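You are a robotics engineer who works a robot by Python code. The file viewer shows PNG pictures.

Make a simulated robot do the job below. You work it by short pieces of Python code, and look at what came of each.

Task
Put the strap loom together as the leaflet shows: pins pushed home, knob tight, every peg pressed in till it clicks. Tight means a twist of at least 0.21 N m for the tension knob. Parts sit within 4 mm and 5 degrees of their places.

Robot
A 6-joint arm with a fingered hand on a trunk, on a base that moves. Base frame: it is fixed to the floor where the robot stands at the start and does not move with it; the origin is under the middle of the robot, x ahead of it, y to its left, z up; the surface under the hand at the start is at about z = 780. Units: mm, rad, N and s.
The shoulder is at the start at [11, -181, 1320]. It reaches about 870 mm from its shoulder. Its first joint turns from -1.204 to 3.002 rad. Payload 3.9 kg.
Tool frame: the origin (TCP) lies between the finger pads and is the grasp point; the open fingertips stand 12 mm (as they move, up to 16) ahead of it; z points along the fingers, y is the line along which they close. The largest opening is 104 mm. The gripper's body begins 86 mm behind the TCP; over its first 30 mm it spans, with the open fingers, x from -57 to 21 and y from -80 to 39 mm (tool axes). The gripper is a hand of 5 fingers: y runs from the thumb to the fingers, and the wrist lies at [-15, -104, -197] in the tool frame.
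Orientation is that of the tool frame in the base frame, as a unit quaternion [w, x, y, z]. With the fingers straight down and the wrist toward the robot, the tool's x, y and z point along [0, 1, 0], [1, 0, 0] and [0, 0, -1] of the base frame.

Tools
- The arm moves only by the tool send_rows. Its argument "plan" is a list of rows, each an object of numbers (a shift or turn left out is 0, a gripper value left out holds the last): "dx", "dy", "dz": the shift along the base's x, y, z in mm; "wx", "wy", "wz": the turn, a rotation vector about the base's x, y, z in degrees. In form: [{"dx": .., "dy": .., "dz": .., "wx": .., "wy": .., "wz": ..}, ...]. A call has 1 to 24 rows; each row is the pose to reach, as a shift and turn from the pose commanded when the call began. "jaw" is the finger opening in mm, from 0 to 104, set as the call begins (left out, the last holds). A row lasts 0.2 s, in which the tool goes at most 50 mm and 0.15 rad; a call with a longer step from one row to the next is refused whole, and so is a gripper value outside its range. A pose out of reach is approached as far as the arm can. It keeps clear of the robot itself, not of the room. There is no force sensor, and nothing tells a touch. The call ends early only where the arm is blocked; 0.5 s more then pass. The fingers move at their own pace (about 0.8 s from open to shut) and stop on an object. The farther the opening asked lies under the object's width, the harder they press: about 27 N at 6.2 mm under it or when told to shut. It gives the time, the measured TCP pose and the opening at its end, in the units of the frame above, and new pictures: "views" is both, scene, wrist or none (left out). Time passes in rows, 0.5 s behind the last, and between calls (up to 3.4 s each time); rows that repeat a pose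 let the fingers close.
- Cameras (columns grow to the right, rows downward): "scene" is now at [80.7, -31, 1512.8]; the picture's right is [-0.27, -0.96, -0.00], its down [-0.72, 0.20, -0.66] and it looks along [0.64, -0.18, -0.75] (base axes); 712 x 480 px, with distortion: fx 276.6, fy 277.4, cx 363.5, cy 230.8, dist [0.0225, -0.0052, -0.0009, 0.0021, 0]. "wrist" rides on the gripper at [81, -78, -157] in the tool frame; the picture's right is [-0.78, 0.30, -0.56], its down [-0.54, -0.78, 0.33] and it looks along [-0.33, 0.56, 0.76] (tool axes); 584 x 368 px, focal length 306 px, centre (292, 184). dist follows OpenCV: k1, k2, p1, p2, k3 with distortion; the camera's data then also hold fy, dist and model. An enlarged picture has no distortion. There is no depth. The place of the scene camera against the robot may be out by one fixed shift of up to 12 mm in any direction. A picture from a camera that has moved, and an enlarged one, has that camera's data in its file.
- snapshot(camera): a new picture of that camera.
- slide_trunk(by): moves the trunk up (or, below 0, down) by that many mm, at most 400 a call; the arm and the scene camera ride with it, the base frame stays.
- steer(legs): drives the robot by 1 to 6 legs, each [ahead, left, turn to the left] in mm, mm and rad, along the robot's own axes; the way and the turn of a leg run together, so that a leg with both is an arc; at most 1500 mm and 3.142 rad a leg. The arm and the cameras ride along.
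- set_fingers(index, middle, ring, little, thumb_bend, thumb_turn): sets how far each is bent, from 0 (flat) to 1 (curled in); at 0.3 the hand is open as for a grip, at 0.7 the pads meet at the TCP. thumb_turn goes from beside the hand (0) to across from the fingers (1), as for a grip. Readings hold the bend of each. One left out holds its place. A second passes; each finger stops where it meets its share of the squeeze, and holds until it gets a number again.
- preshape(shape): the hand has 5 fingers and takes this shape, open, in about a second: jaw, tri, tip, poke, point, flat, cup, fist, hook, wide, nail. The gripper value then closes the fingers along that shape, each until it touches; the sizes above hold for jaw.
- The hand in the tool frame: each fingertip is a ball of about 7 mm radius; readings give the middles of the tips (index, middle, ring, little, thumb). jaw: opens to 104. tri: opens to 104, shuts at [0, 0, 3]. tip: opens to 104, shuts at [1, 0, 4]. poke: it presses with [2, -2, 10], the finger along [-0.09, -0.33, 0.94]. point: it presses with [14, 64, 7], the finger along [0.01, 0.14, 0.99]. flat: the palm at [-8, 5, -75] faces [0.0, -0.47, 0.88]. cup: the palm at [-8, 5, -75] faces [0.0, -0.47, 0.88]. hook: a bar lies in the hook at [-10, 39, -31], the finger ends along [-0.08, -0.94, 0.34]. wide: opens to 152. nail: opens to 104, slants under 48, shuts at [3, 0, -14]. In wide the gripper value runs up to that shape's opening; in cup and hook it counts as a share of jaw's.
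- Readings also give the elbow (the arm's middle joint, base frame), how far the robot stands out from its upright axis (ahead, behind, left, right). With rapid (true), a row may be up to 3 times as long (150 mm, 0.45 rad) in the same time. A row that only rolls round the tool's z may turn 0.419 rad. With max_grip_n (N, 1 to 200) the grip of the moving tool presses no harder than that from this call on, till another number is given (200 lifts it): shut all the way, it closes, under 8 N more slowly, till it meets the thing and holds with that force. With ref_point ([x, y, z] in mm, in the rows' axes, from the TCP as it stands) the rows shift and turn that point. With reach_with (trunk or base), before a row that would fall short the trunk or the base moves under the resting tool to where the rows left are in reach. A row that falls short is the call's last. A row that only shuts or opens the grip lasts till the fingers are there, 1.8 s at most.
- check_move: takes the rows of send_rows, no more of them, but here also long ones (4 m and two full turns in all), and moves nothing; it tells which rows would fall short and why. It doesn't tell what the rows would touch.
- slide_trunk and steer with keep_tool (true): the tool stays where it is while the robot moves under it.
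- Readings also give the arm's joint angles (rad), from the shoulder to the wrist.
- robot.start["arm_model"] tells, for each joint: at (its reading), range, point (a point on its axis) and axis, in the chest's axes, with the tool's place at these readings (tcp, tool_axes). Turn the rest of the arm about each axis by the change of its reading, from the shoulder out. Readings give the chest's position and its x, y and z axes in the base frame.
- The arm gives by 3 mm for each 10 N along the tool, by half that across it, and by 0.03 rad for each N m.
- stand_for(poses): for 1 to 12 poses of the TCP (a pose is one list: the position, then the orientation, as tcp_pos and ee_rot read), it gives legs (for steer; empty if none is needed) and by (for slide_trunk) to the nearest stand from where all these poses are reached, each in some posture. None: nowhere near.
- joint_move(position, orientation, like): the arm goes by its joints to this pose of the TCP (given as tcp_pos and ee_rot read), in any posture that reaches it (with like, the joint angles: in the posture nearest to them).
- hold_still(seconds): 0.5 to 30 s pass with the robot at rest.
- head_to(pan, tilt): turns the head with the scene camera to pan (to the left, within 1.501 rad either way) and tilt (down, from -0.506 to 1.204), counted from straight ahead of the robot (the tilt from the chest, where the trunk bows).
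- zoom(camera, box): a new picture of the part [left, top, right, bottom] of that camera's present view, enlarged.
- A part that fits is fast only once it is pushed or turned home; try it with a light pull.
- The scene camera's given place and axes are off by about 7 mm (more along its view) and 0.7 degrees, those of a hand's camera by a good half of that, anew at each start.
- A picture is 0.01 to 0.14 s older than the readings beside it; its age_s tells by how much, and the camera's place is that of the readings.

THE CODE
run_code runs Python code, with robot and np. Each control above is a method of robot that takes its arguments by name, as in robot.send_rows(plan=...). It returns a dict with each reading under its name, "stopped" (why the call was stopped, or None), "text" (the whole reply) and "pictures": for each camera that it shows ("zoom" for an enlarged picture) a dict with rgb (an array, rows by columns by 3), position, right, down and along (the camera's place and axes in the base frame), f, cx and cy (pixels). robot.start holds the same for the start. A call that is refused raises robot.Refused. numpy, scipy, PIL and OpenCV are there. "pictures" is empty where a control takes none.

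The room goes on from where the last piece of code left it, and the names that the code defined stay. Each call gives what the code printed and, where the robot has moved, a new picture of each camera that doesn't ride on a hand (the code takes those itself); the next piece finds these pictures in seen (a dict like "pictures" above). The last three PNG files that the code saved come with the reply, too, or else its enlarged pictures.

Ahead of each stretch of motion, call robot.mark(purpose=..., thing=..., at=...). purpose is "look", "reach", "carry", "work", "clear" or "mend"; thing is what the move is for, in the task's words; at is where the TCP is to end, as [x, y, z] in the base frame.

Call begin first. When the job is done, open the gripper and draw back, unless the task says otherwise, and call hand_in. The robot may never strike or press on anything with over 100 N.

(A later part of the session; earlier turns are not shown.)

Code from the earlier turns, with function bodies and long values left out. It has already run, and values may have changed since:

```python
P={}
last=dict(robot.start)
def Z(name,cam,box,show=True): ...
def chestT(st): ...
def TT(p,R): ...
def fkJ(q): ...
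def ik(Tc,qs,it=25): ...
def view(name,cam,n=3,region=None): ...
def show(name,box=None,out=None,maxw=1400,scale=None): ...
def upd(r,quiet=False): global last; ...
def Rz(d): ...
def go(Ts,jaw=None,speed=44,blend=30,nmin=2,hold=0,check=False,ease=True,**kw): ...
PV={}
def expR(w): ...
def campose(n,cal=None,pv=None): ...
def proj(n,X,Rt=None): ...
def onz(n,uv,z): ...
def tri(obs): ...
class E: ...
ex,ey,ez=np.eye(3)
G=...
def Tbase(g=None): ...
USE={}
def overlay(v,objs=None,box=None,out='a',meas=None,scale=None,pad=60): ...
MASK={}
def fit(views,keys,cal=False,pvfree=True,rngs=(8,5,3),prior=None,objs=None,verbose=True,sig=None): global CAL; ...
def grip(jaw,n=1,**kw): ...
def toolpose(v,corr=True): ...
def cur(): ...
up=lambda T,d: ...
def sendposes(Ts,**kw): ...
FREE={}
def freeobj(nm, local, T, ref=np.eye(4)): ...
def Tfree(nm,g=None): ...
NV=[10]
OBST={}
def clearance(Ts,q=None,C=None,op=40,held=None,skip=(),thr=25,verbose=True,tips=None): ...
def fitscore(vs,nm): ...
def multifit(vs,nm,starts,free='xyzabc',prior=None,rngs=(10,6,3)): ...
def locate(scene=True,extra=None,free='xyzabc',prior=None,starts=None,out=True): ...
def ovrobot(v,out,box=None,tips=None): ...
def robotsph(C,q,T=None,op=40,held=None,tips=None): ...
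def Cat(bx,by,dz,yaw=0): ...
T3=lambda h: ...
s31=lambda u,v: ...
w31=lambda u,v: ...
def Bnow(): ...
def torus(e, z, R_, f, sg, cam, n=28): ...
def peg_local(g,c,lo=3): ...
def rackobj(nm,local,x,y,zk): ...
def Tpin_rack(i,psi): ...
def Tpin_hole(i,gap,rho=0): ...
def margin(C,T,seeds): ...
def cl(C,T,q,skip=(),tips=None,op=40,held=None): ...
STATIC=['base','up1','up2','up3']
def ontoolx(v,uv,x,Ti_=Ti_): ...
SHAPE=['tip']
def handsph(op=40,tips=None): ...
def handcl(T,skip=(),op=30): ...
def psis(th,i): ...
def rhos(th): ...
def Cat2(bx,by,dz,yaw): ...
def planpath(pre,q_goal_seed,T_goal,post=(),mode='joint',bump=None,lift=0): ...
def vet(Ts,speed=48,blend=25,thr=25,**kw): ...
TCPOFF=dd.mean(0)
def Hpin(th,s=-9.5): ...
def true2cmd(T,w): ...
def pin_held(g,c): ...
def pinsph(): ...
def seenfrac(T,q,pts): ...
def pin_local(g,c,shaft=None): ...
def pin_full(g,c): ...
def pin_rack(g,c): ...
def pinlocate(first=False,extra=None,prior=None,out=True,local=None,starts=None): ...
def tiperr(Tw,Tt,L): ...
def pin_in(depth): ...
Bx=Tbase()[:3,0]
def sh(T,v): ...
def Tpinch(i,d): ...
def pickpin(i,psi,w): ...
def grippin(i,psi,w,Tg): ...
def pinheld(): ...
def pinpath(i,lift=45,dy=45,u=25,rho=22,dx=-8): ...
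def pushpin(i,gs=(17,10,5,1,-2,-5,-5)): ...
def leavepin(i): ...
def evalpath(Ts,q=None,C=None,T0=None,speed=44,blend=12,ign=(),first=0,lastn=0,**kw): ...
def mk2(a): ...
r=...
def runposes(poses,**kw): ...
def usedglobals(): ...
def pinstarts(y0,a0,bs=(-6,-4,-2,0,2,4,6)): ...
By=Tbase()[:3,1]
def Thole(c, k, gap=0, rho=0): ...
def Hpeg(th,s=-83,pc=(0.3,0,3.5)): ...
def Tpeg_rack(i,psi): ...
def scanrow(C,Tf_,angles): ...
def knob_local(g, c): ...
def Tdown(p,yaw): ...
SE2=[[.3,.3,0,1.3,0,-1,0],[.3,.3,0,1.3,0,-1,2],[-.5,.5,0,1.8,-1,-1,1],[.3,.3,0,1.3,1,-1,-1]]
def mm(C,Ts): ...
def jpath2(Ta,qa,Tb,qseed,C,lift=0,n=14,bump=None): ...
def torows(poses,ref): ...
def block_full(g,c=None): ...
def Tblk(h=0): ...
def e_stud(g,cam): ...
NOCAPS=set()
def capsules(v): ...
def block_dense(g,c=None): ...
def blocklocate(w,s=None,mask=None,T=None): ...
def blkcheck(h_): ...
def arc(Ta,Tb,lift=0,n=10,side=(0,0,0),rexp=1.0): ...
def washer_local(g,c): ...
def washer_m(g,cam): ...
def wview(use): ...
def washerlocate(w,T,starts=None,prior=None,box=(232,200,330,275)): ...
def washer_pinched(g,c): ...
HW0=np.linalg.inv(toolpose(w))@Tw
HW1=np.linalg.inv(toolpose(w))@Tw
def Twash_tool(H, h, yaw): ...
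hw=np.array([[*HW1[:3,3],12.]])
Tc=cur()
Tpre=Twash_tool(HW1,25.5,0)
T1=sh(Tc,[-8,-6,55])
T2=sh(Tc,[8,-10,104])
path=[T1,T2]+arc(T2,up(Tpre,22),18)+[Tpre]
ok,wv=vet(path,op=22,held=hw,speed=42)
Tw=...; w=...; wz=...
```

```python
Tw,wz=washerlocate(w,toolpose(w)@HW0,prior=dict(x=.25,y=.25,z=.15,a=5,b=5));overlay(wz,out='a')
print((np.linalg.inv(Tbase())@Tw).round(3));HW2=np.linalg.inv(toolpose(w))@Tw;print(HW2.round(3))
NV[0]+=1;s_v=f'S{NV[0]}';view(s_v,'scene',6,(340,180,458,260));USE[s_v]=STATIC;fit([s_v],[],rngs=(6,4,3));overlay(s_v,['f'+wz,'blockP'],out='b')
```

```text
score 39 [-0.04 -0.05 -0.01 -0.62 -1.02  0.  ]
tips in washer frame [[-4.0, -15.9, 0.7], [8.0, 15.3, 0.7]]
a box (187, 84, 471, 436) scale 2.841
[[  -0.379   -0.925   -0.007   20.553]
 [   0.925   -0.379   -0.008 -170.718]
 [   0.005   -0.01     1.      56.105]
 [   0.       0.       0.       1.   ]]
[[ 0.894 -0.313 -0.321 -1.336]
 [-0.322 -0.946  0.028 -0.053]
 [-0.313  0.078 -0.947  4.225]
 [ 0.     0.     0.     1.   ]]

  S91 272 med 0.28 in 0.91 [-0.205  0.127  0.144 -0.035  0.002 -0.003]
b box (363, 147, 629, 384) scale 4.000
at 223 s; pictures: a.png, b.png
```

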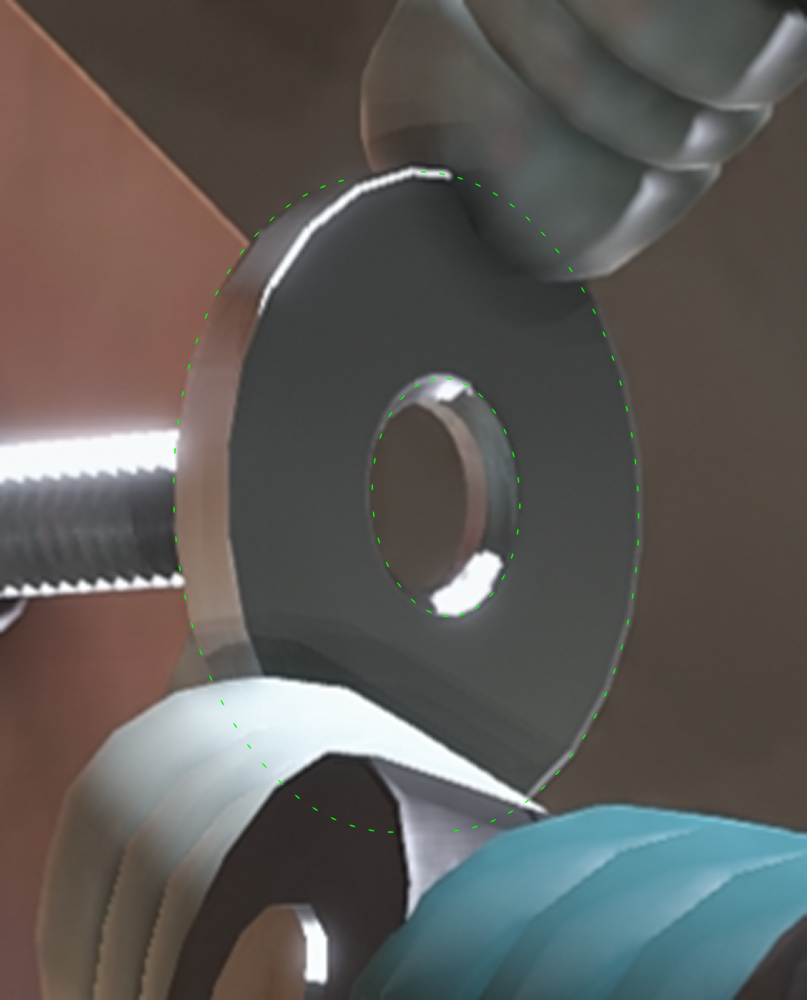

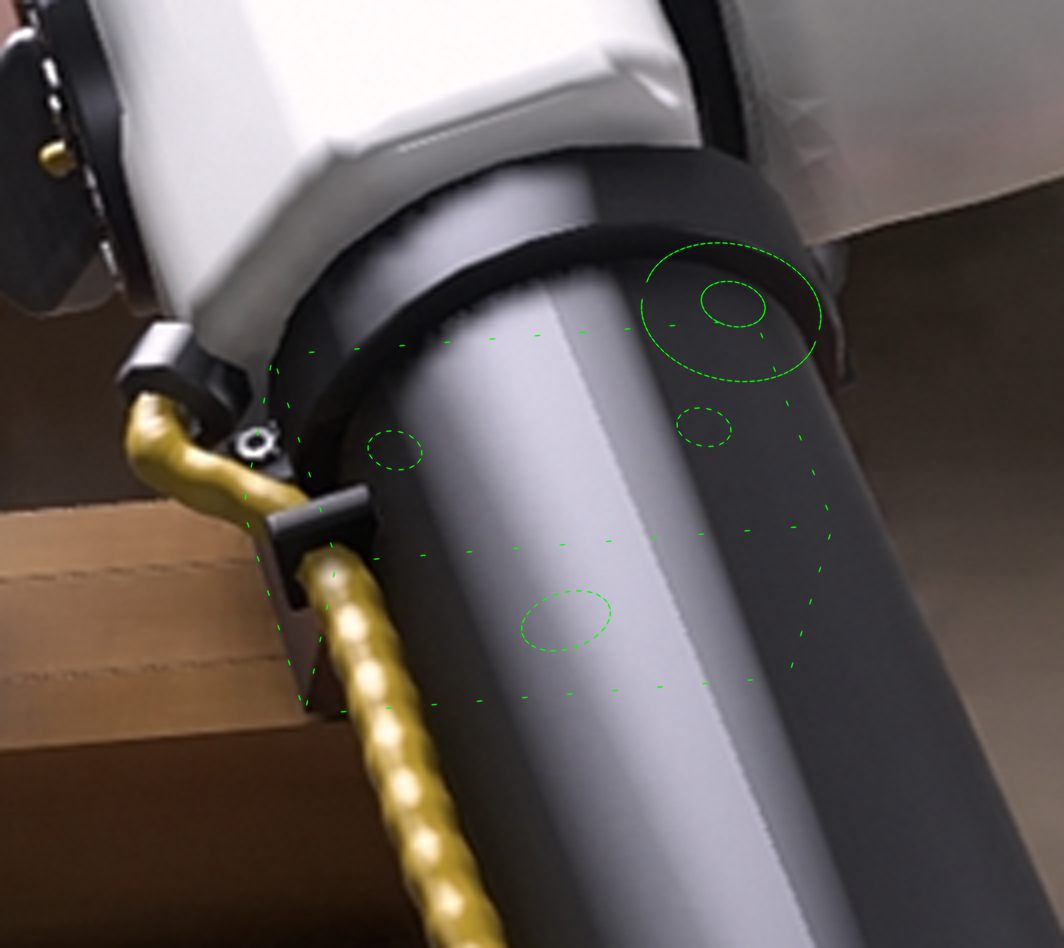

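```python
Bz=np.array([0,0,1.]);pw=(np.linalg.inv(Tbase())@Tw)[:3,3]+0.15*np.array([1.15,-1.6,-1.6])
dxy=(G['sx']-pw[0])*Bx+(G['sy']-pw[1])*By;Tc=cur()
sendposes([sh(Tc,dxy+Bz*(z_-pw[2])) for z_ in(53,51,49,47.5,46.5)])
w=wview(STATIC+['blockP'])
Tw,wz=washerlocate(w,toolpose(w)@HW2,prior=dict(x=.4,y=.4,z=.3,a=5,b=8));overlay(wz,out='a');print((np.linalg.inv(Tbase())@Tw).round(3))
```

```text
t 224.7 tcp [824.3, -486.4, 897.4] rot [0.124, 0.698, 0.698, -0.099] open 19.5 q [0.658, 0.222, 0.0, 0.859, -0.136, -0.838, -0.014] stopped None
  off target [-0.31 -0.77  0.13] [0.05 0.02 0.04]

  W92 239 med 0.57 in 0.77 [ 0.689  0.325 -0.178 -0.008 -0.082  0.021]
score 40 [-0.04 -0.04 -0.04  0.17  0.11  0.  ]
tips in washer frame [[-4.0, -15.9, 0.8], [8.1, 15.3, 0.7]]
a box (187, 83, 471, 436) scale 2.833
[[  -0.38    -0.925   -0.005   21.246]
 [   0.925   -0.38    -0.006 -172.216]
 [   0.004   -0.006    1.      46.882]
 [   0.       0.       0.       1.   ]]
at 225 s; pictures: scene, a.png
```

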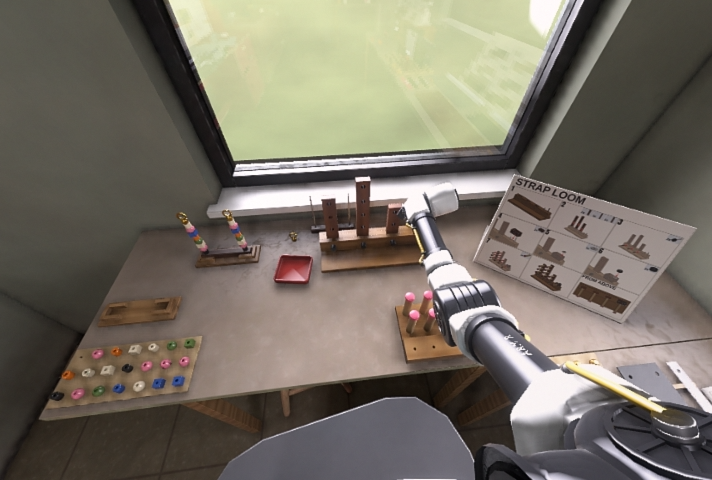

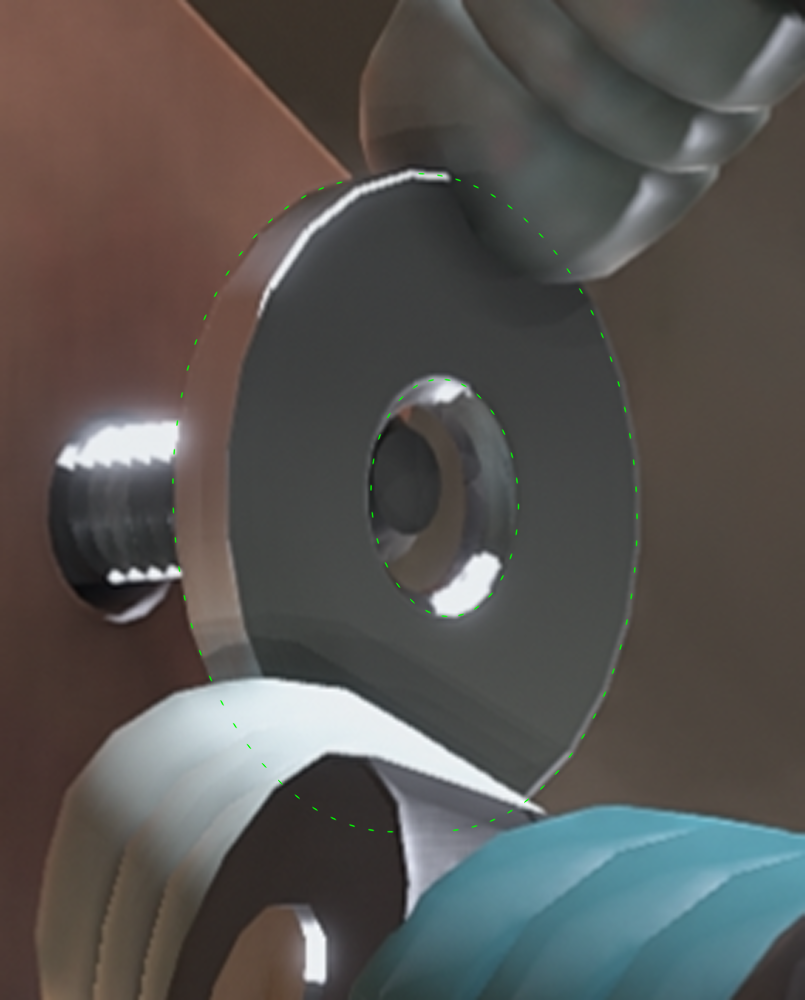

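```python
Bi_=np.linalg.inv(Tbase())
p_,r_=tri([('W83z',np.array([931,608])/1.8),(wz,np.array([405,478])/2.833+[187,83])]);print((Bi_@np.r_[p_,1]).round(2),r_)
show('S85',box=(690,275,750,330),out='a',scale=14)
for v,uv in(('W83z',np.array([931,608])/1.8),(wz,np.array([405,478])/2.833+[187,83])):
    for z_ in(46,47,48): print(v,z_,(Bi_@np.r_[onz(v,uv,G['bz']+z_),1])[:2].round(2))
```

```text
[  22.42 -172.63   45.7     1.  ] [0.05, 0.05]
W83z 46 [  22.22 -172.46]
W83z 47 [  21.72 -171.86]
W83z 48 [  21.22 -171.25]
W92z 46 [  22.25 -172.31]
W92z 47 [  21.53 -171.34]
W92z 48 [  20.82 -170.36]
at 225 s; pictures: a.png
```

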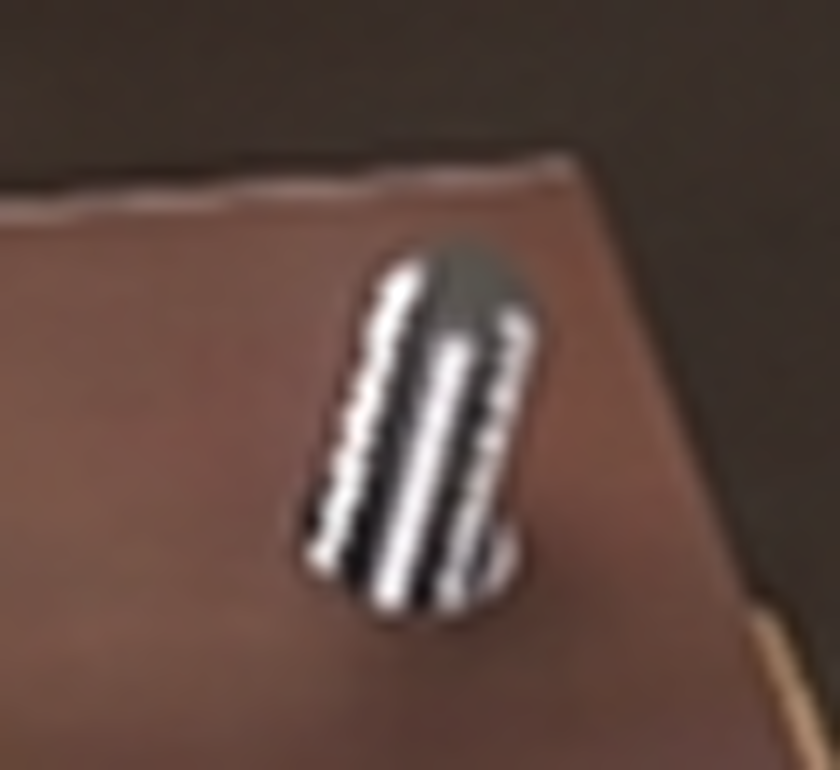

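```python
G.update(sh=46.,sx=22.15,sy=-172.3)
pw=(Bi_@Tw)[:3,3];dxy=(G['sx']-pw[0])*Bx+(G['sy']-pw[1])*By;Tc=cur()
sendposes([sh(Tc,dxy+Bz*(z_-pw[2])) for z_ in(46.5,45,43,41,40)])
w=wview(STATIC+['blockP'])
Tw,wz=washerlocate(w,toolpose(w)@HW2,prior=dict(x=.4,y=.4,z=.3,a=5,b=8));overlay(wz,out='a');print((np.linalg.inv(Tbase())@Tw).round(3))
```

```text
t 225.8 tcp [825.4, -486.7, 892.6] rot [0.124, 0.698, 0.698, -0.099] open 19.6 q [0.667, 0.22, 0.0, 0.824, -0.143, -0.813, -0.009] stopped None
  off target [ 1.38 -0.61  2.55] [-0.12 -0.07  0.02]

  W93 227 med 0.58 in 0.77 [-0.185  0.254 -0.808  0.125  0.025 -0.026]
score 48 [-0.01 -0.07 -0.04 -1.35 -0.23  0.  ]
tips in washer frame [[-4.0, -15.8, 0.4], [7.3, 16.0, 0.7]]
a box (187, 83, 470, 435) scale 2.841
[[  -0.38    -0.925   -0.027   22.508]
 [   0.925   -0.379   -0.021 -172.795]
 [   0.009   -0.033    0.999   41.663]
 [   0.       0.       0.       1.   ]]
at 226 s; pictures: scene, a.png
```

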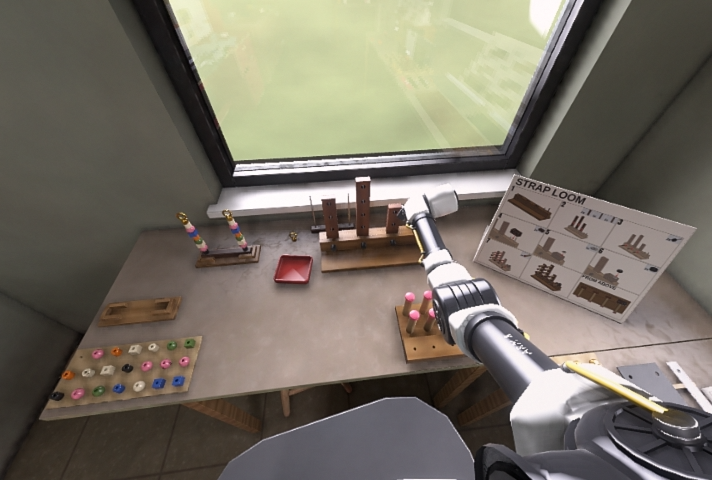

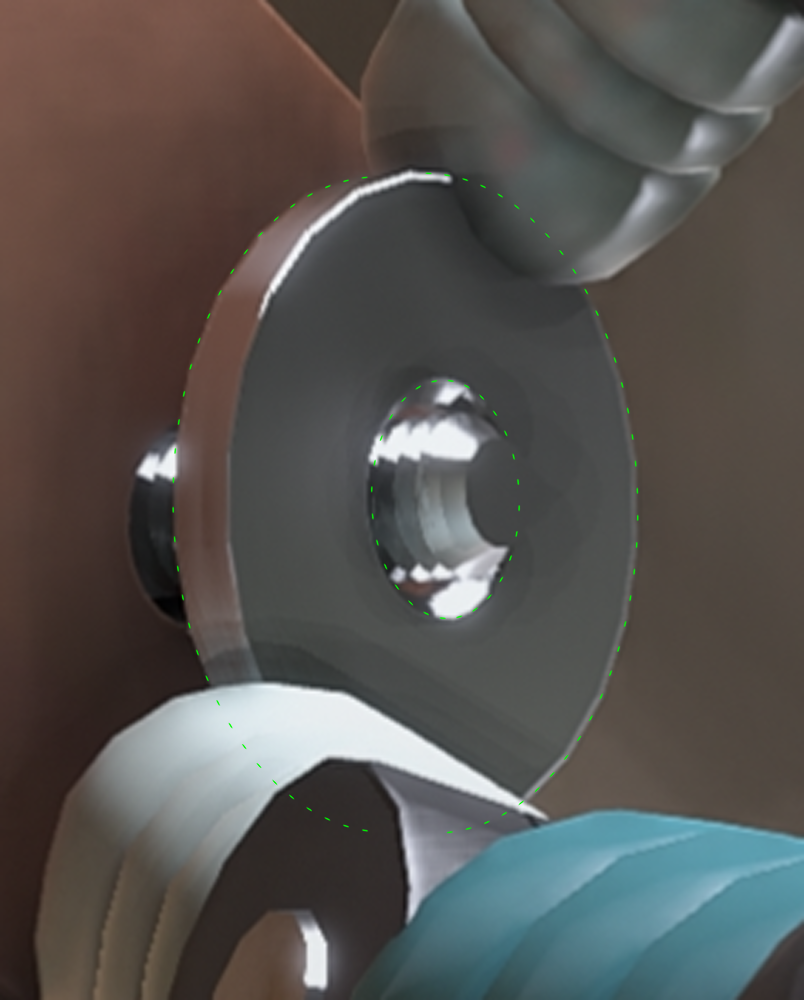

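```python
Tc=cur();robot.mark(purpose='clear',thing='washer',at=[float(v) for v in up(Tc,45)[:3,3]])
sendposes([Tc,up(Tc,1),up(Tc,2),up(Tc,14),sh(Tc,[-4,0,32]),sh(Tc,[-12,0,45])],jaw=42.)
w=wview(STATIC+['blockP']);view(w+'z','wrist',6,(190,180,300,275));PV[w+'z']=PV[w].copy()
Tws=Tbase()@TT([G['sx'],G['sy'],G['kH']+1.5],np.eye(3));ks=freeobj('washerP',washer_pinched,Tws);USE[w+'z']=['washerP'];fit([w+'z'],ks[:2],rngs=(10,6,4),pvfree=False);overlay(w+'z',out='a',pad=120)
OBST['rib']=OBST.pop('washer')
SHAPE[0]='tri'
Tkn=Tfree('knob');akn=np.degrees(np.arctan2(Tkn[1,0],Tkn[0,0]));print(akn,Tkn[:3,3])
for yk in(akn+18-108,akn+18-72,akn+18-144):
    TgK=Tdown(Tkn[:3,3]+[0,0,-4+3.2],yk);m_,qK=margin(chestT(last),TgK,SE2);print(yk,m_)
    if qK is None: continue
    Tc=cur();T2=sh(TgK,[-4,0,105]);path=arc(Tc,T2,15)+[sh(TgK,[-4,0,50]),up(TgK,25),TgK];vet(path,op=44,speed=47)
```

```text
t 228.4 tcp [811.8, -485.5, 935.1] rot [0.124, 0.698, 0.698, -0.099] open 42.3 q [0.599, 0.241, 0.0, 1.084, -0.099, -1.007, -0.038] stopped None
  off target [-1.22  1.38 -2.07] [ 0.02  0.02 -0.04]

  W94 263 med 0.49 in 0.79 [-0.709  0.064 -0.105 -0.01   0.002 -0.012]
washerP_x=0.11(0.03) washerP_y=0.71(0.04)
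  W94z 94 med 0.58 in 0.62 [-0.709  0.064 -0.105 -0.01   0.002 -0.012]
a box (95, 91, 491, 523) scale 2.315
10.818569719046868 [ 458.155 -545.083  825.039]
-79.18143028095312 0.426047185235168
ikerr 0.1 q end [-0.37  0.39  1.82 -0.28 -1.47  1.67] min [-0.44  0.25  1.13 -0.28 -1.76  0.02] max [ 0.56  0.62  2.16 -0.08 -1.03  1.74] 
  close: {('hand', 'cap9'): (14, 13), ('hand', 'rack2'): (5, 13), ('hand', 'knob'): (3, 13), ('hand', 'rack'): (20, 13), ('hand', 'peg9'): (25, 13), ('hand', 'rib'): (19, 13)}
 rows 14 sv 0.23 dq 0.22 every row is in reach
-43.18143028095313 0.39644626394324495
ikerr 16.6 q end [-0.6   0.59  1.9  -0.16 -1.01  1.36] min [-0.9   0.26  1.16 -0.16 -1.35  0.  ] max [ 0.55  1.13  2.22  0.07 -1.01  1.84] 
  close: {('hand', 'cap9'): (0, 11), ('hand', 'peg9'): (6, 11), ('hand', 'rack2'): (5, 11), ('hand', 'knob'): (-1, 11), ('hand', 'rack'): (18, 11)}
 rows 12 sv 0.04 dq 0.52 would fall short: row 9 (row 9: the arm can't take that pose from this posture; short by 37.0 mm and 0.07 rad; another posture of the arm reaches the last pose; with reach_with the robot looks for a place from which the 
-115.18143028095312 0.12043137661490083
ikerr 42.8 q end [-0.15  0.34  1.66 -0.21 -1.86  2.09] min [-0.17  0.25  1.11 -0.48 -2.01  0.02] max [ 0.58  0.47  1.97 -0.08 -1.02  2.09] 
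  close: {('hand', 'peg8'): (8, 18), ('hand', 'peg9'): (15, 18), ('hand', 'cap8'): (3, 18), ('hand', 'cap9'): (7, 18), ('hand', 'rack2'): (5, 18), ('hand', 'knob'): (0, 18), ('hand', 'rack'): (20, 18), ('hand', 'rib'): (22, 18)}
 rows 19 sv 0.30 dq 0.19 would fall short: row 14, 15, 16, 17 (row 14: joint 5 at its end (1 is at the shoulder); short by 15.0 mm and 0.087 rad; another posture of the arm reaches the last pose; with reach_with the robot looks for a place from
at 228 s; pictures: scene, a.png
```

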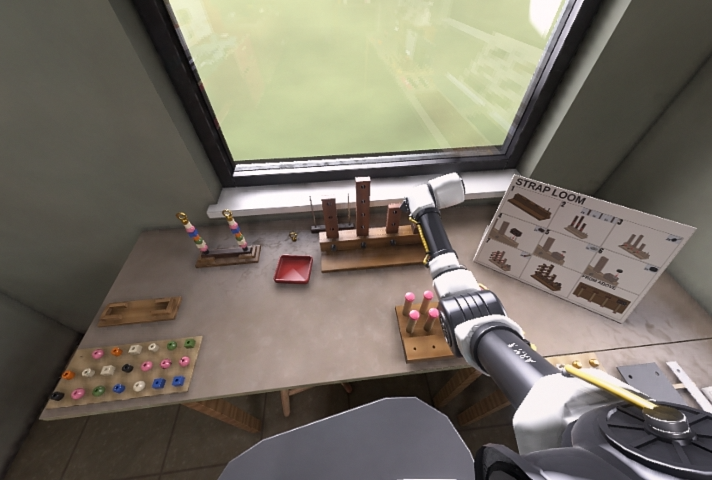

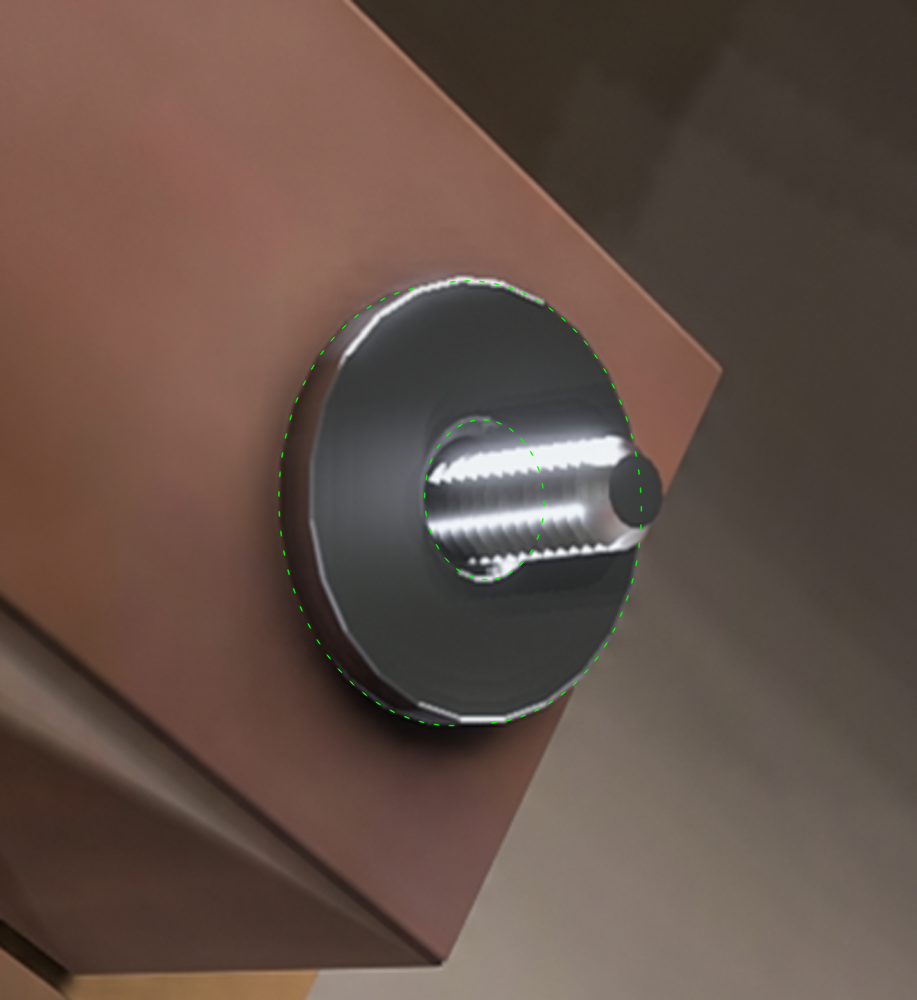

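```python
yk=akn+18-108;TgK=Tdown(Tkn[:3,3]+[0,0,-4+3.2],yk)
robot.mark(purpose='reach',thing='tension knob',at=[float(v) for v in TgK[:3,3]])
upd(robot.preshape(shape='tri'));print(last['fingertips'])
Tc=cur();T2=sh(TgK,[-6,0,105]);path=arc(Tc,T2,15)+[sh(TgK,[-4,0,50]),up(TgK,24)]
ok,wv=vet(path,op=60,speed=47)
if ok and min([v[0] for v in wv.values()]+[99])>10:
    go(path,jaw=44,speed=47);print(last['fingertips'])
    w=wview(['knob','peg7','peg8','peg9','peg3','peg4']);overlay(w,box=(0,0,1752,1104),out='a');print((np.linalg.inv(TgK)@toolpose(w)).round(2))
```

```text
t 229.3 tcp [812.1, -485.5, 935.0] rot [0.124, 0.698, 0.698, -0.099] open 100.1 q [0.599, 0.241, 0.0, 1.084, -0.098, -1.007, -0.038] stopped None
[[8.2, 57.8, 3.2], [-9.4, 54.3, 4.3], [-24.3, -6.6, -54.5], [-35.6, -8.4, -62.0], [-0.4, -58.9, 2.2]]
ikerr 0.1 q end [-0.39  0.43  1.91 -0.24 -1.55  1.67] min [-0.43  0.25  1.13 -0.26 -1.77  0.02] max [ 0.56  0.61  2.16 -0.09 -1.03  1.71] 
  close: {('hand', 'knob'): (20, 13)}
 rows 14 sv 0.23 dq 0.22 every row is in reach
t 233.1 tcp [457.7, -546.2, 851.6] rot [-0.001, 0.996, 0.093, 0.002] open 43.4 q [-0.379, 0.422, 0.0, 1.918, -0.255, -1.562, 1.662] stopped None
  off target [ 1.84 -2.29  1.27] [ 0.1  -0.15 -0.03]
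[[10.0, 29.0, 3.9], [-8.8, 28.8, 3.8], [-24.3, -6.6, -54.5], [-35.6, -8.4, -62.0], [-0.4, -29.5, 2.5]]

  W95 414 med 0.57 in 0.66 [ 0.655  1.163  0.069 -0.044 -0.114 -0.106]
a box (0, 0, 1752, 1104) scale 0.799
[[  1.    -0.     0.     2.32]
 [  0.     1.    -0.     1.6 ]
 [ -0.     0.     1.   -25.3 ]
 [  0.     0.     0.     1.  ]]
at 233 s; pictures: scene, a.png
```

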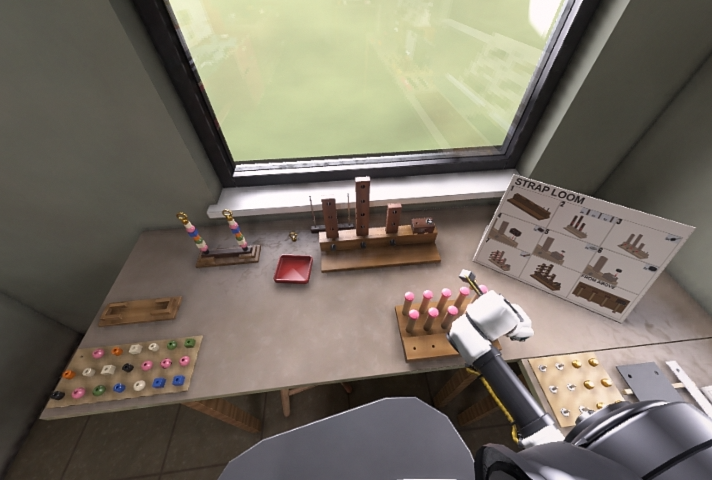

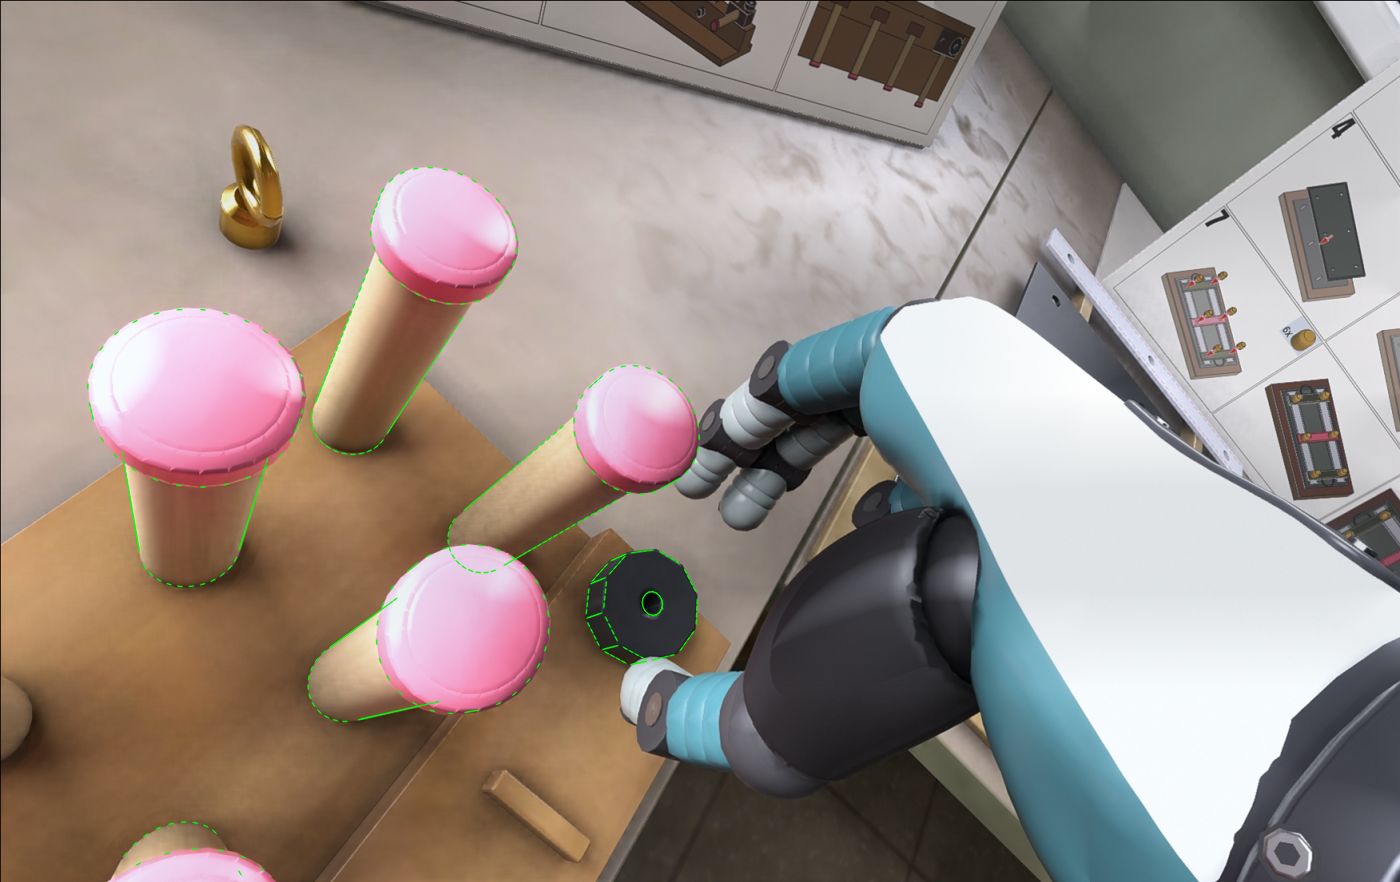

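```python
view(w+'z','wrist',6,(222,205,325,290));PV[w+'z']=PV[w].copy();USE[w+'z']=['knob'];USE['W84']=list(set(USE['W84'])|{'knob'})
for v in('wash2','wash3'):
    Tw_=Tfree('washer');a=np.linspace(0,2*np.pi,24);pts=np.c_[12.8*np.cos(a),12.8*np.sin(a),0*a+1.2];MASK[v]=[proj(v,pts@Tw_[:3,:3].T+Tw_[:3,3]).tolist()];USE[v]=['knob']
USE['SR1']=['knob'];kk=FREE['knob'][2];G.update({kk[3]:0.,kk[4]:0.})
fit(['wash2','wash3','SR1','W84',w+'z'],kk[:3]+[kk[5],'nR','nh','ni'],rngs=(5,4,3),pvfree=False,objs=['knob']);overlay(w+'z',out='a')
Tkn=Tfree('knob');akn=np.degrees(np.arctan2(Tkn[1,0],Tkn[0,0]));yk=akn+18-108;TgK=Tdown(Tkn[:3,3]+[0,0,-4.2+3.1],yk)@TT([0,-0.8,0],np.eye(3))
go(true2cmd(TgK,w),speed=11)
w=wview(['knob','peg7','peg8','peg9','peg3','peg4']);print((np.linalg.inv(TgK)@toolpose(w)).round(2));Z('b','wrist',(220,190,365,282))
```

```text
knob_x=0.48(0.03) knob_y=-0.12(0.03) knob_z=-0.40(0.05) knob_c=-0.80(0.26) nR=15.87(0.02) nh=10.92(0.07) ni=3.47(0.05)
  wash2 35 med 0.54 in 0.83 [ 0.801 -0.589 -0.182  0.051 -0.156  0.044]
  wash3 20 med 0.50 in 0.75 [-0.295 -0.657 -0.275  0.026 -0.097  0.012]
  SR1 79 med 0.45 in 0.86 [ 0.2   -0.485 -0.025 -0.035 -0.019  0.009]
  W84 92 med 0.42 in 0.79 [ 1.779 -0.683 -0.168 -0.102 -0.225  0.008]
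  W95z 76 med 0.52 in 0.80 [ 0.655  1.163  0.069 -0.044 -0.114 -0.106]
a box (73, 83, 471, 489) scale 2.463
t 234.4 tcp [456.1, -543.8, 825.5] rot [-0.001, 0.996, 0.093, 0.002] open 43.4 q [-0.368, 0.372, 0.0, 1.836, -0.302, -1.487, 1.665] stopped None
  off target [ 0.32  2.12 -0.69] [ 0.03 -0.23  0.09]

  W96 413 med 0.49 in 0.74 [ 0.828 -0.106  0.562 -0.082 -0.065 -0.109]
[[ 1.    0.    0.    0.55]
 [-0.    1.    0.   -0.7 ]
 [-0.   -0.    1.    0.13]
 [ 0.    0.    0.    1.  ]]
at 234 s; pictures: scene, a.png, b.png
```

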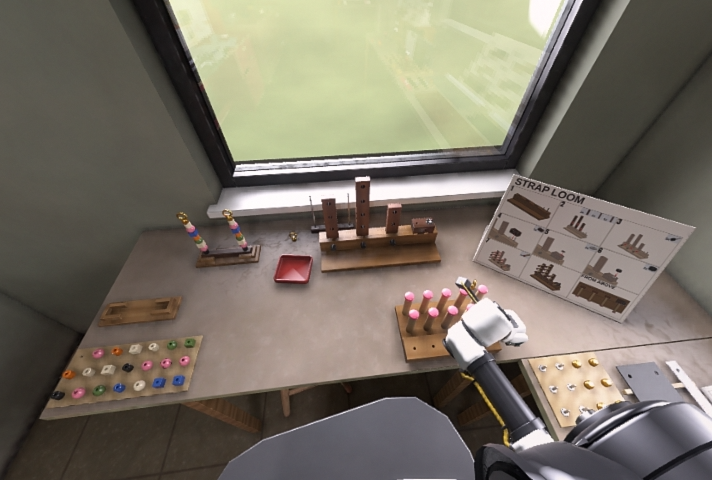

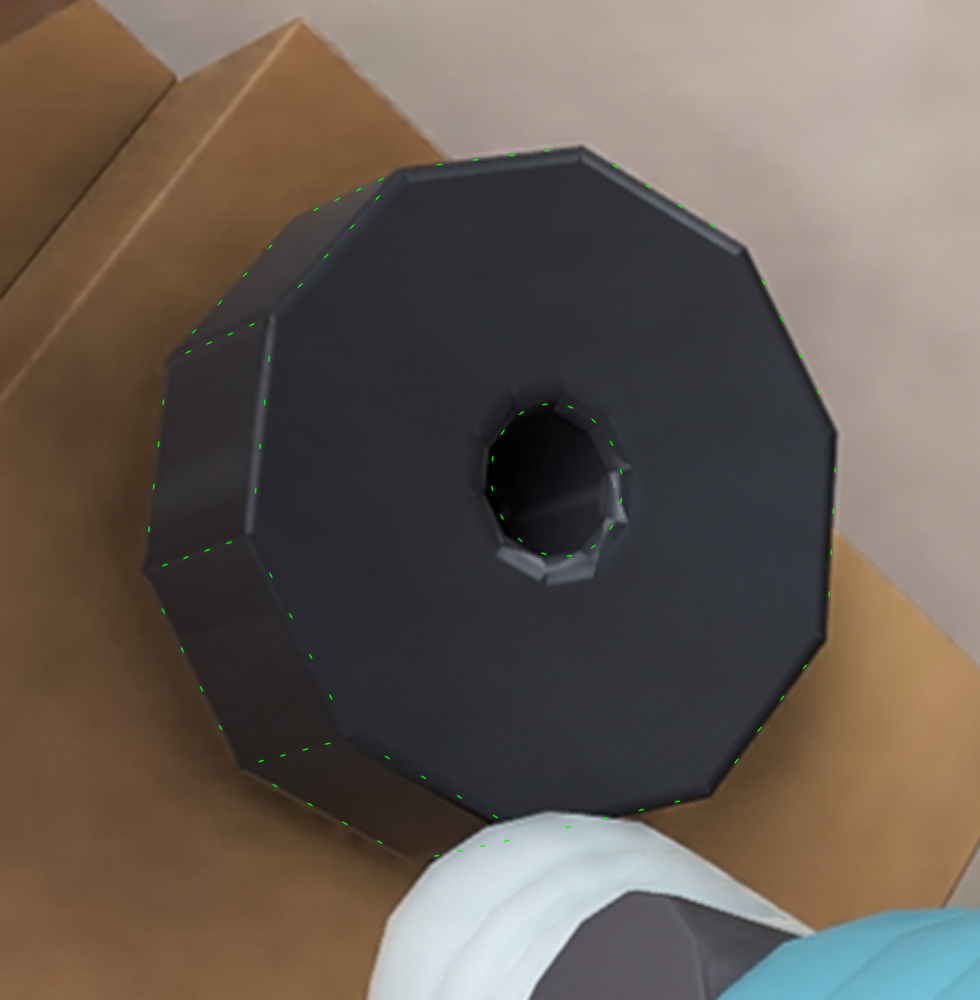

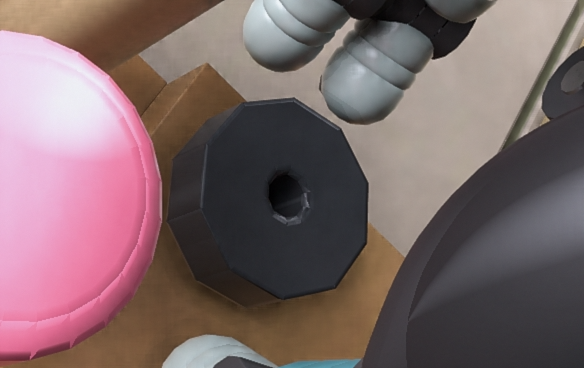

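```python
grip(0,max_grip_n=14)
def knob_top(g,c):
    e=E();n=10;a=np.arange(n+1)*2*np.pi/n;V=np.c_[np.cos(a),np.sin(a),0*a]*g['nR'];N=np.c_[np.cos(a+np.pi/n),np.sin(a+np.pi/n),0*a];dz=np.array([0,0,-g['nh']])
    for i in range(n):
        e.line(V[i],V[i+1],ez,N[i],8,m=.12);e.line(V[i]+dz,V[i+1]+dz,-ez,N[i],8,m=.12);e.line(V[i],V[i]+dz,N[i],N[i-1 if i else n-1],5,m=.2)
    return e
def tipmask(wz,w,idx=(0,1,4)):
    Tt=toolpose(w);ft=np.array(last['fingertips']);R,t=campose(wz);MASK[wz]=[];a=np.linspace(0,2*np.pi,20);NOCAPS.add(wz)
    for c,r0 in [(ft[i],8.0) for i in idx]+[(ft[4]+[0,-8,-14],11.5)]:
        p=(Tt@np.r_[c+TCPOFF,1])[:3];uv=proj(wz,p);r=P[wz]['f']*r0/np.linalg.norm(p-t);MASK[wz].append((uv+r*np.c_[np.cos(a),np.sin(a)]).tolist())
def knoblocate(w,T,free='xyzabc',prior=None,starts=None,box=(222,195,335,285),out=True):
    wz=w+'z';view(wz,'wrist',6,box);PV[wz]=PV[w].copy();nm='f'+wz;ks=freeobj(nm,knob_top,T);USE[wz]=[nm];tipmask(wz,w)
    b_=multifit([wz],nm,starts or [(0,0,0,0,0,c_) for c_ in(0,-6,6)],free,prior,rngs=(14,9,5,4))
    if out: print('score %.0f'%b_[0],np.round(b_[1],2))
    return Tfree(nm),wz
w=wview(['peg7','peg8','peg9','peg3','peg4'])
Tw,wz=knoblocate(w,Tkn,'xyc');overlay(wz,out='a');HK0=np.linalg.inv(toolpose(w))@Tw;print(HK0.round(3))
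Tw2,wz=knoblocate(w,Tw,'xyzabc');print((np.linalg.inv(toolpose(w))@Tw2).round(3))
```

```text
t 235.8 tcp [455.7, -543.9, 825.3] rot [-0.001, 0.996, 0.093, 0.002] open 25.2 q [-0.37, 0.372, 0.0, 1.836, -0.302, -1.485, 1.665] stopped None
[[9.3, 19.5, 4.1], [-8.9, 16.3, 2.6], [-25.2, -7.4, -57.7], [-35.8, -8.2, -64.1], [-0.1, -20.2, 1.4]] [0.61, 0.62, 0.96, 0.98, 0.6, 1.0]

  W97 338 med 0.49 in 0.74 [ 0.57  -0.113  0.381 -0.077 -0.101 -0.081]
score 41 [-0.03  1.07  0.    0.    0.    2.61]
a box (172, 62, 594, 498) scale 2.294
[[ 0.999 -0.044  0.004 -0.08 ]
 [-0.044 -0.999  0.001  0.376]
 [ 0.004 -0.001 -1.    -1.62 ]
 [ 0.     0.     0.     1.   ]]
score 53 [ 0.42  0.4   0.9  -1.39 -0.2   0.64]
[[ 0.998 -0.055 -0.001  0.321]
 [-0.055 -0.998 -0.023 -0.043]
 [ 0.     0.023 -1.    -2.523]
 [ 0.     0.     0.     1.   ]]
at 236 s; pictures: scene, a.png
```

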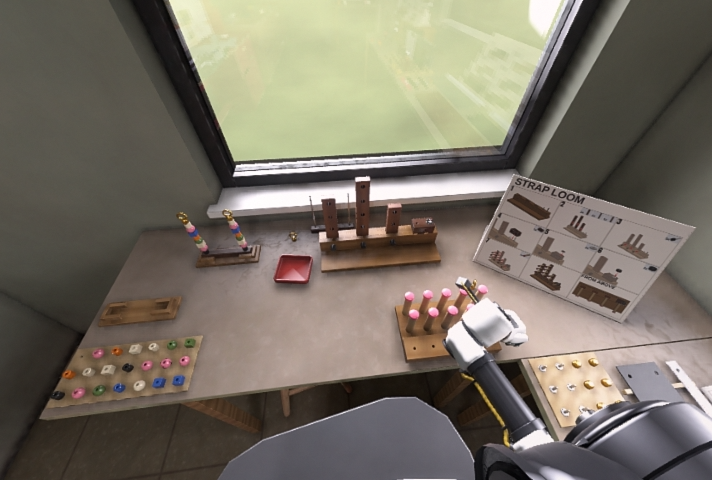

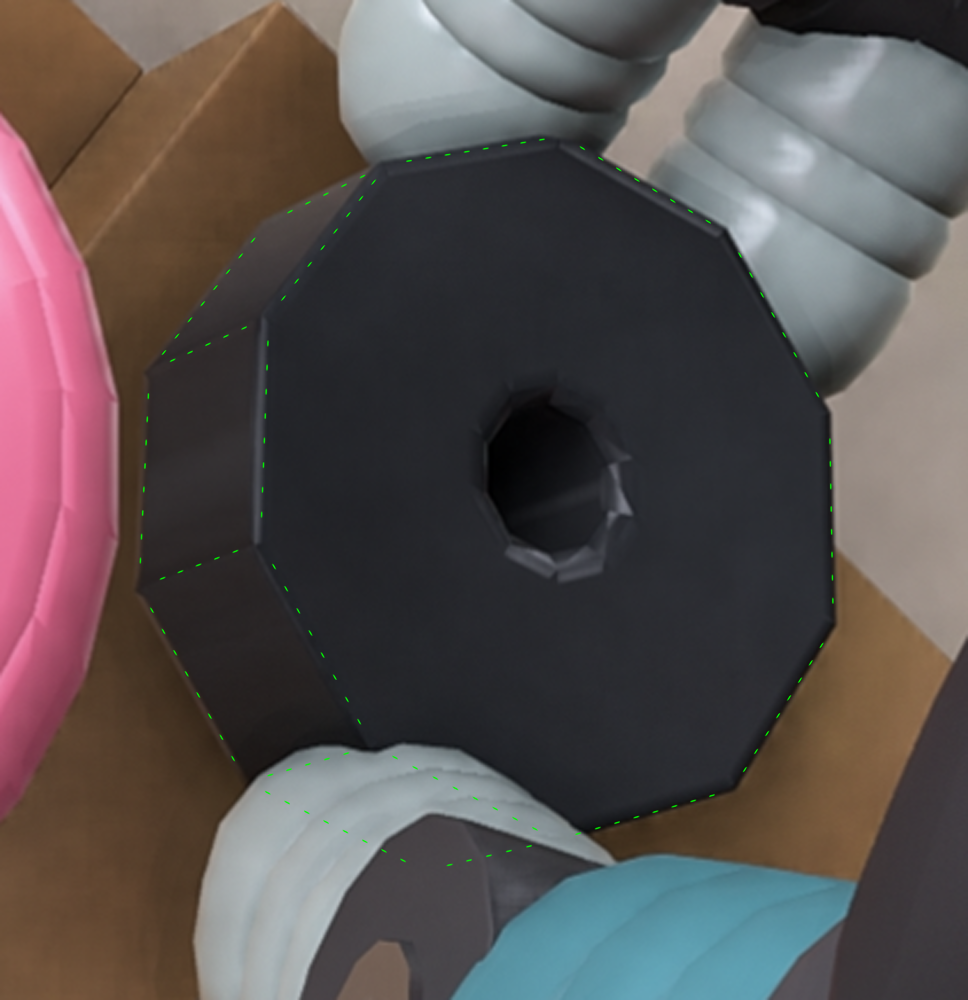

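```python
OBST.pop('knob',None)
bx_,by_,yaw_=last['robot x, y, heading'];dC=chestT(last)[:3,3]-Cat2(bx_,by_,30,yaw_)[:3,3];print(dC)
STUD=(Tbase()@[G['sx'],G['sy'],0,1])[:3]
for dz in(30,-70,-130,-180,-230,-280):
    C=Cat2(bx_,by_,dz,yaw_);C[:3,3]+=dC;q=np.array([.6,.25,0,1,0,-1,0]);out={}
    for sg in(1,-1):
        qq=q.copy()
        for y in range(0,sg*160,sg*5):
            T=Tdown([*STUD[:2],900],y);qq,e=ik(np.linalg.inv(C)@T,qq,40);sv=np.linalg.svd(fkJ(qq)[2],compute_uv=False)[-1]
            if e>0.5 or sv<0.13 or abs(qq[5])>1.95 or qq[1]<0.02: break
            wv,_=clearance([(T,qq)],C=C,thr=60,verbose=False,skip=('block','stud','beam'),op=30);out[y]=(qq.round(2),min([(v[0],k) for k,v in wv.items()]+[(60,'')]))
    ys=sorted(out)
    if ys: print(dz,ys[0],ys[-1],out[ys[0]][0],out[ys[-1]][0],min(v[1] for v in out.values()))
```

```text
[-3.65  -1.712 -1.3  ]
30 -50 10 [ 0.87  0.19  0.    0.47 -0.44 -0.95  1.06] [ 0.83  0.36  0.    0.64  0.51 -0.9  -0.45] (56, ('arm', 'leaflet'))
-70 -80 40 [ 1.08  0.15  0.    0.46 -0.56 -1.4   1.45] [ 1.05  0.46  0.    0.64  0.77 -1.33 -0.98] (24, ('arm', 'leaflet'))
-130 -95 50 [ 1.23  0.15  0.    0.45 -0.58 -1.64  1.6 ] [ 1.13  0.51  0.    0.76  0.83 -1.56 -1.05] (11, ('arm', 'post2'))
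-180 -105 60 [ 1.33  0.16  0.    0.52 -0.59 -1.84  1.67] [ 1.25  0.54  0.    0.8   0.88 -1.75 -1.13] (-11, ('arm', 'cap6'))
-230 -85 65 [ 1.22  0.19  0.    1.06 -0.58 -1.94  1.18] [ 1.33  0.58  0.    0.95  0.96 -1.93 -1.09] (-55, ('arm', 'cap6'))
-280 -25 50 [ 1.12  0.45  0.    1.66  0.13 -1.94  0.38] [ 1.27  0.69  0.    1.34  1.08 -1.93 -0.64] (-60, ('arm', 'peg8'))
at 236 s; pictures: none, as the robot has not moved
```

```python
def Tknob_tool(H,h,yaw):
    # knob upright on the stud's axis, its top h above the beam; yaw of the tool as in Tdown
    T=Tdown([0,0,0],yaw);n=T[:3,:3]@H[:3,2];ax_=np.cross(n,ez);R=expR(ax_)@T[:3,:3]
    return TT(STUD+[0,0,h]-R@H[:3,3],R)
hk=np.array([[0,0,6,16.]]);Tc=cur()
Thov=Tknob_tool(HK0,46+15.7+16,42);Thi=up(Thov,140)
T1=sh(Tc,[-3,0,50]);T2=sh(Tc,[0,0,105]);T2[:3,:3]=Rz(3)@T2[:3,:3]
for rexp in(1.0,1.4):
    path=[T1,T2]+arc(T2,Thi,0,rexp=rexp);print(evalpath(path,op=26,held=hk,speed=46,blend=25,first=1))
ok,wv=vet(path,op=26,held=hk,speed=46)
C=Cat2(bx_,by_,-110,yaw_);C[:3,3]+=dC
for y in(42,-20,-88): clearance([(Tknob_tool(HK0,55,y),np.array([1.1,.3,0,.7,0.01*y+.3,-1.5,-0.02*y]))],C=C,thr=50,skip=('block','stud','beam'),op=44)
```

```text
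{'n': 19, 'err': np.float64(0.1), 'sv': np.float64(0.14), 'dq': np.float64(0.25), 'cl': 20, 'who': (('held', 'cap9'), (20, 2)), 'q1min': np.float64(0.41), 'qend': array([ 1.117,  0.47 ,  0.   ,  0.653,  0.744, -1.444, -0.965])}
{'n': 20, 'err': np.float64(0.1), 'sv': np.float64(0.14), 'dq': np.float64(0.22), 'cl': 21, 'who': (('held', 'cap9'), (21, 2)), 'q1min': np.float64(0.41), 'qend': array([ 1.116,  0.47 ,  0.   ,  0.654,  0.744, -1.445, -0.964])}
ikerr 0.1 q end [ 1.12  0.47  0.65  0.74 -1.44 -0.96] min [-0.43  0.41  0.65 -0.27 -1.75 -0.96] max [ 1.12  0.62  2.14  0.77 -1.38  1.69] 
  close: {('hand', 'peg9'): (24, 0), ('hand', 'cap9'): (22, 2), ('hand', 'rack2'): (19, 0), ('held', 'peg9'): (21, 0), ('held', 'rack2'): (8, 0), ('held', 'cap9'): (21, 3)}
 rows 20 sv 0.14 dq 0.22 every row is in reach
ikerr 0.0 q end [ 1.04  0.5   0.83  0.81 -1.47 -0.91] min [ 1.04  0.5   0.83  0.81 -1.47 -0.91] max [ 1.04  0.5   0.83  0.81 -1.47 -0.91] 
  close: {('hand', 'leaflet'): (24, 0), ('arm', 'leaflet'): (24, 0)}
ikerr 0.1 q end [ 0.78  0.34  1.24  0.07 -1.37  0.33] min [ 0.78  0.34  1.24  0.07 -1.37  0.33] max [ 0.78  0.34  1.24  0.07 -1.37  0.33] 
  close: {}
ikerr 0.1 q end [ 1.14  0.15  0.52 -0.57 -1.57  1.51] min [ 1.14  0.15  0.52 -0.57 -1.57  1.51] max [ 1.14  0.15  0.52 -0.57 -1.57  1.51] 
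  close: {('hand', 'post3'): (48, 0), ('arm', 'post2'): (15, 0)}
at 236 s; pictures: scene
```

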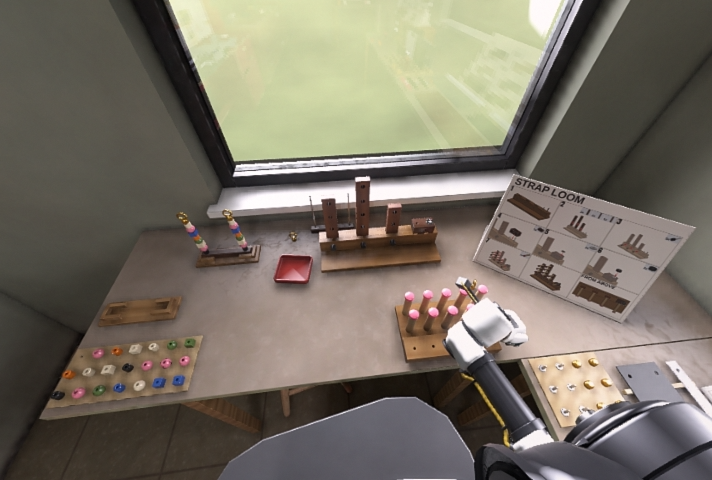

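```python
o_=OBST['leaflet'];Ti_=np.linalg.inv(o_[1]);print([(Ti_@np.r_[o_[2]+o_[3]*np.array(s_),1])[:3].round(0).tolist() for s_ in[(a,b_,c) for a in(-1,1) for b_ in(-1,1) for c in(-1,1)]])
view('SB','scene',3);show('SB',box=(1350,450,2136,1050),out='a',scale=1.5);show('SA',box=(1600,430,2136,1000),out='b',scale=1.5)
```

```text
[[714.0, -620.0, 781.0], [714.0, -620.0, 1081.0], [798.0, -691.0, 781.0], [798.0, -691.0, 1081.0], [423.0, -963.0, 781.0], [423.0, -963.0, 1081.0], [506.0, -1034.0, 781.0], [506.0, -1034.0, 1081.0]]
at 236 s; pictures: a.png, b.png
```

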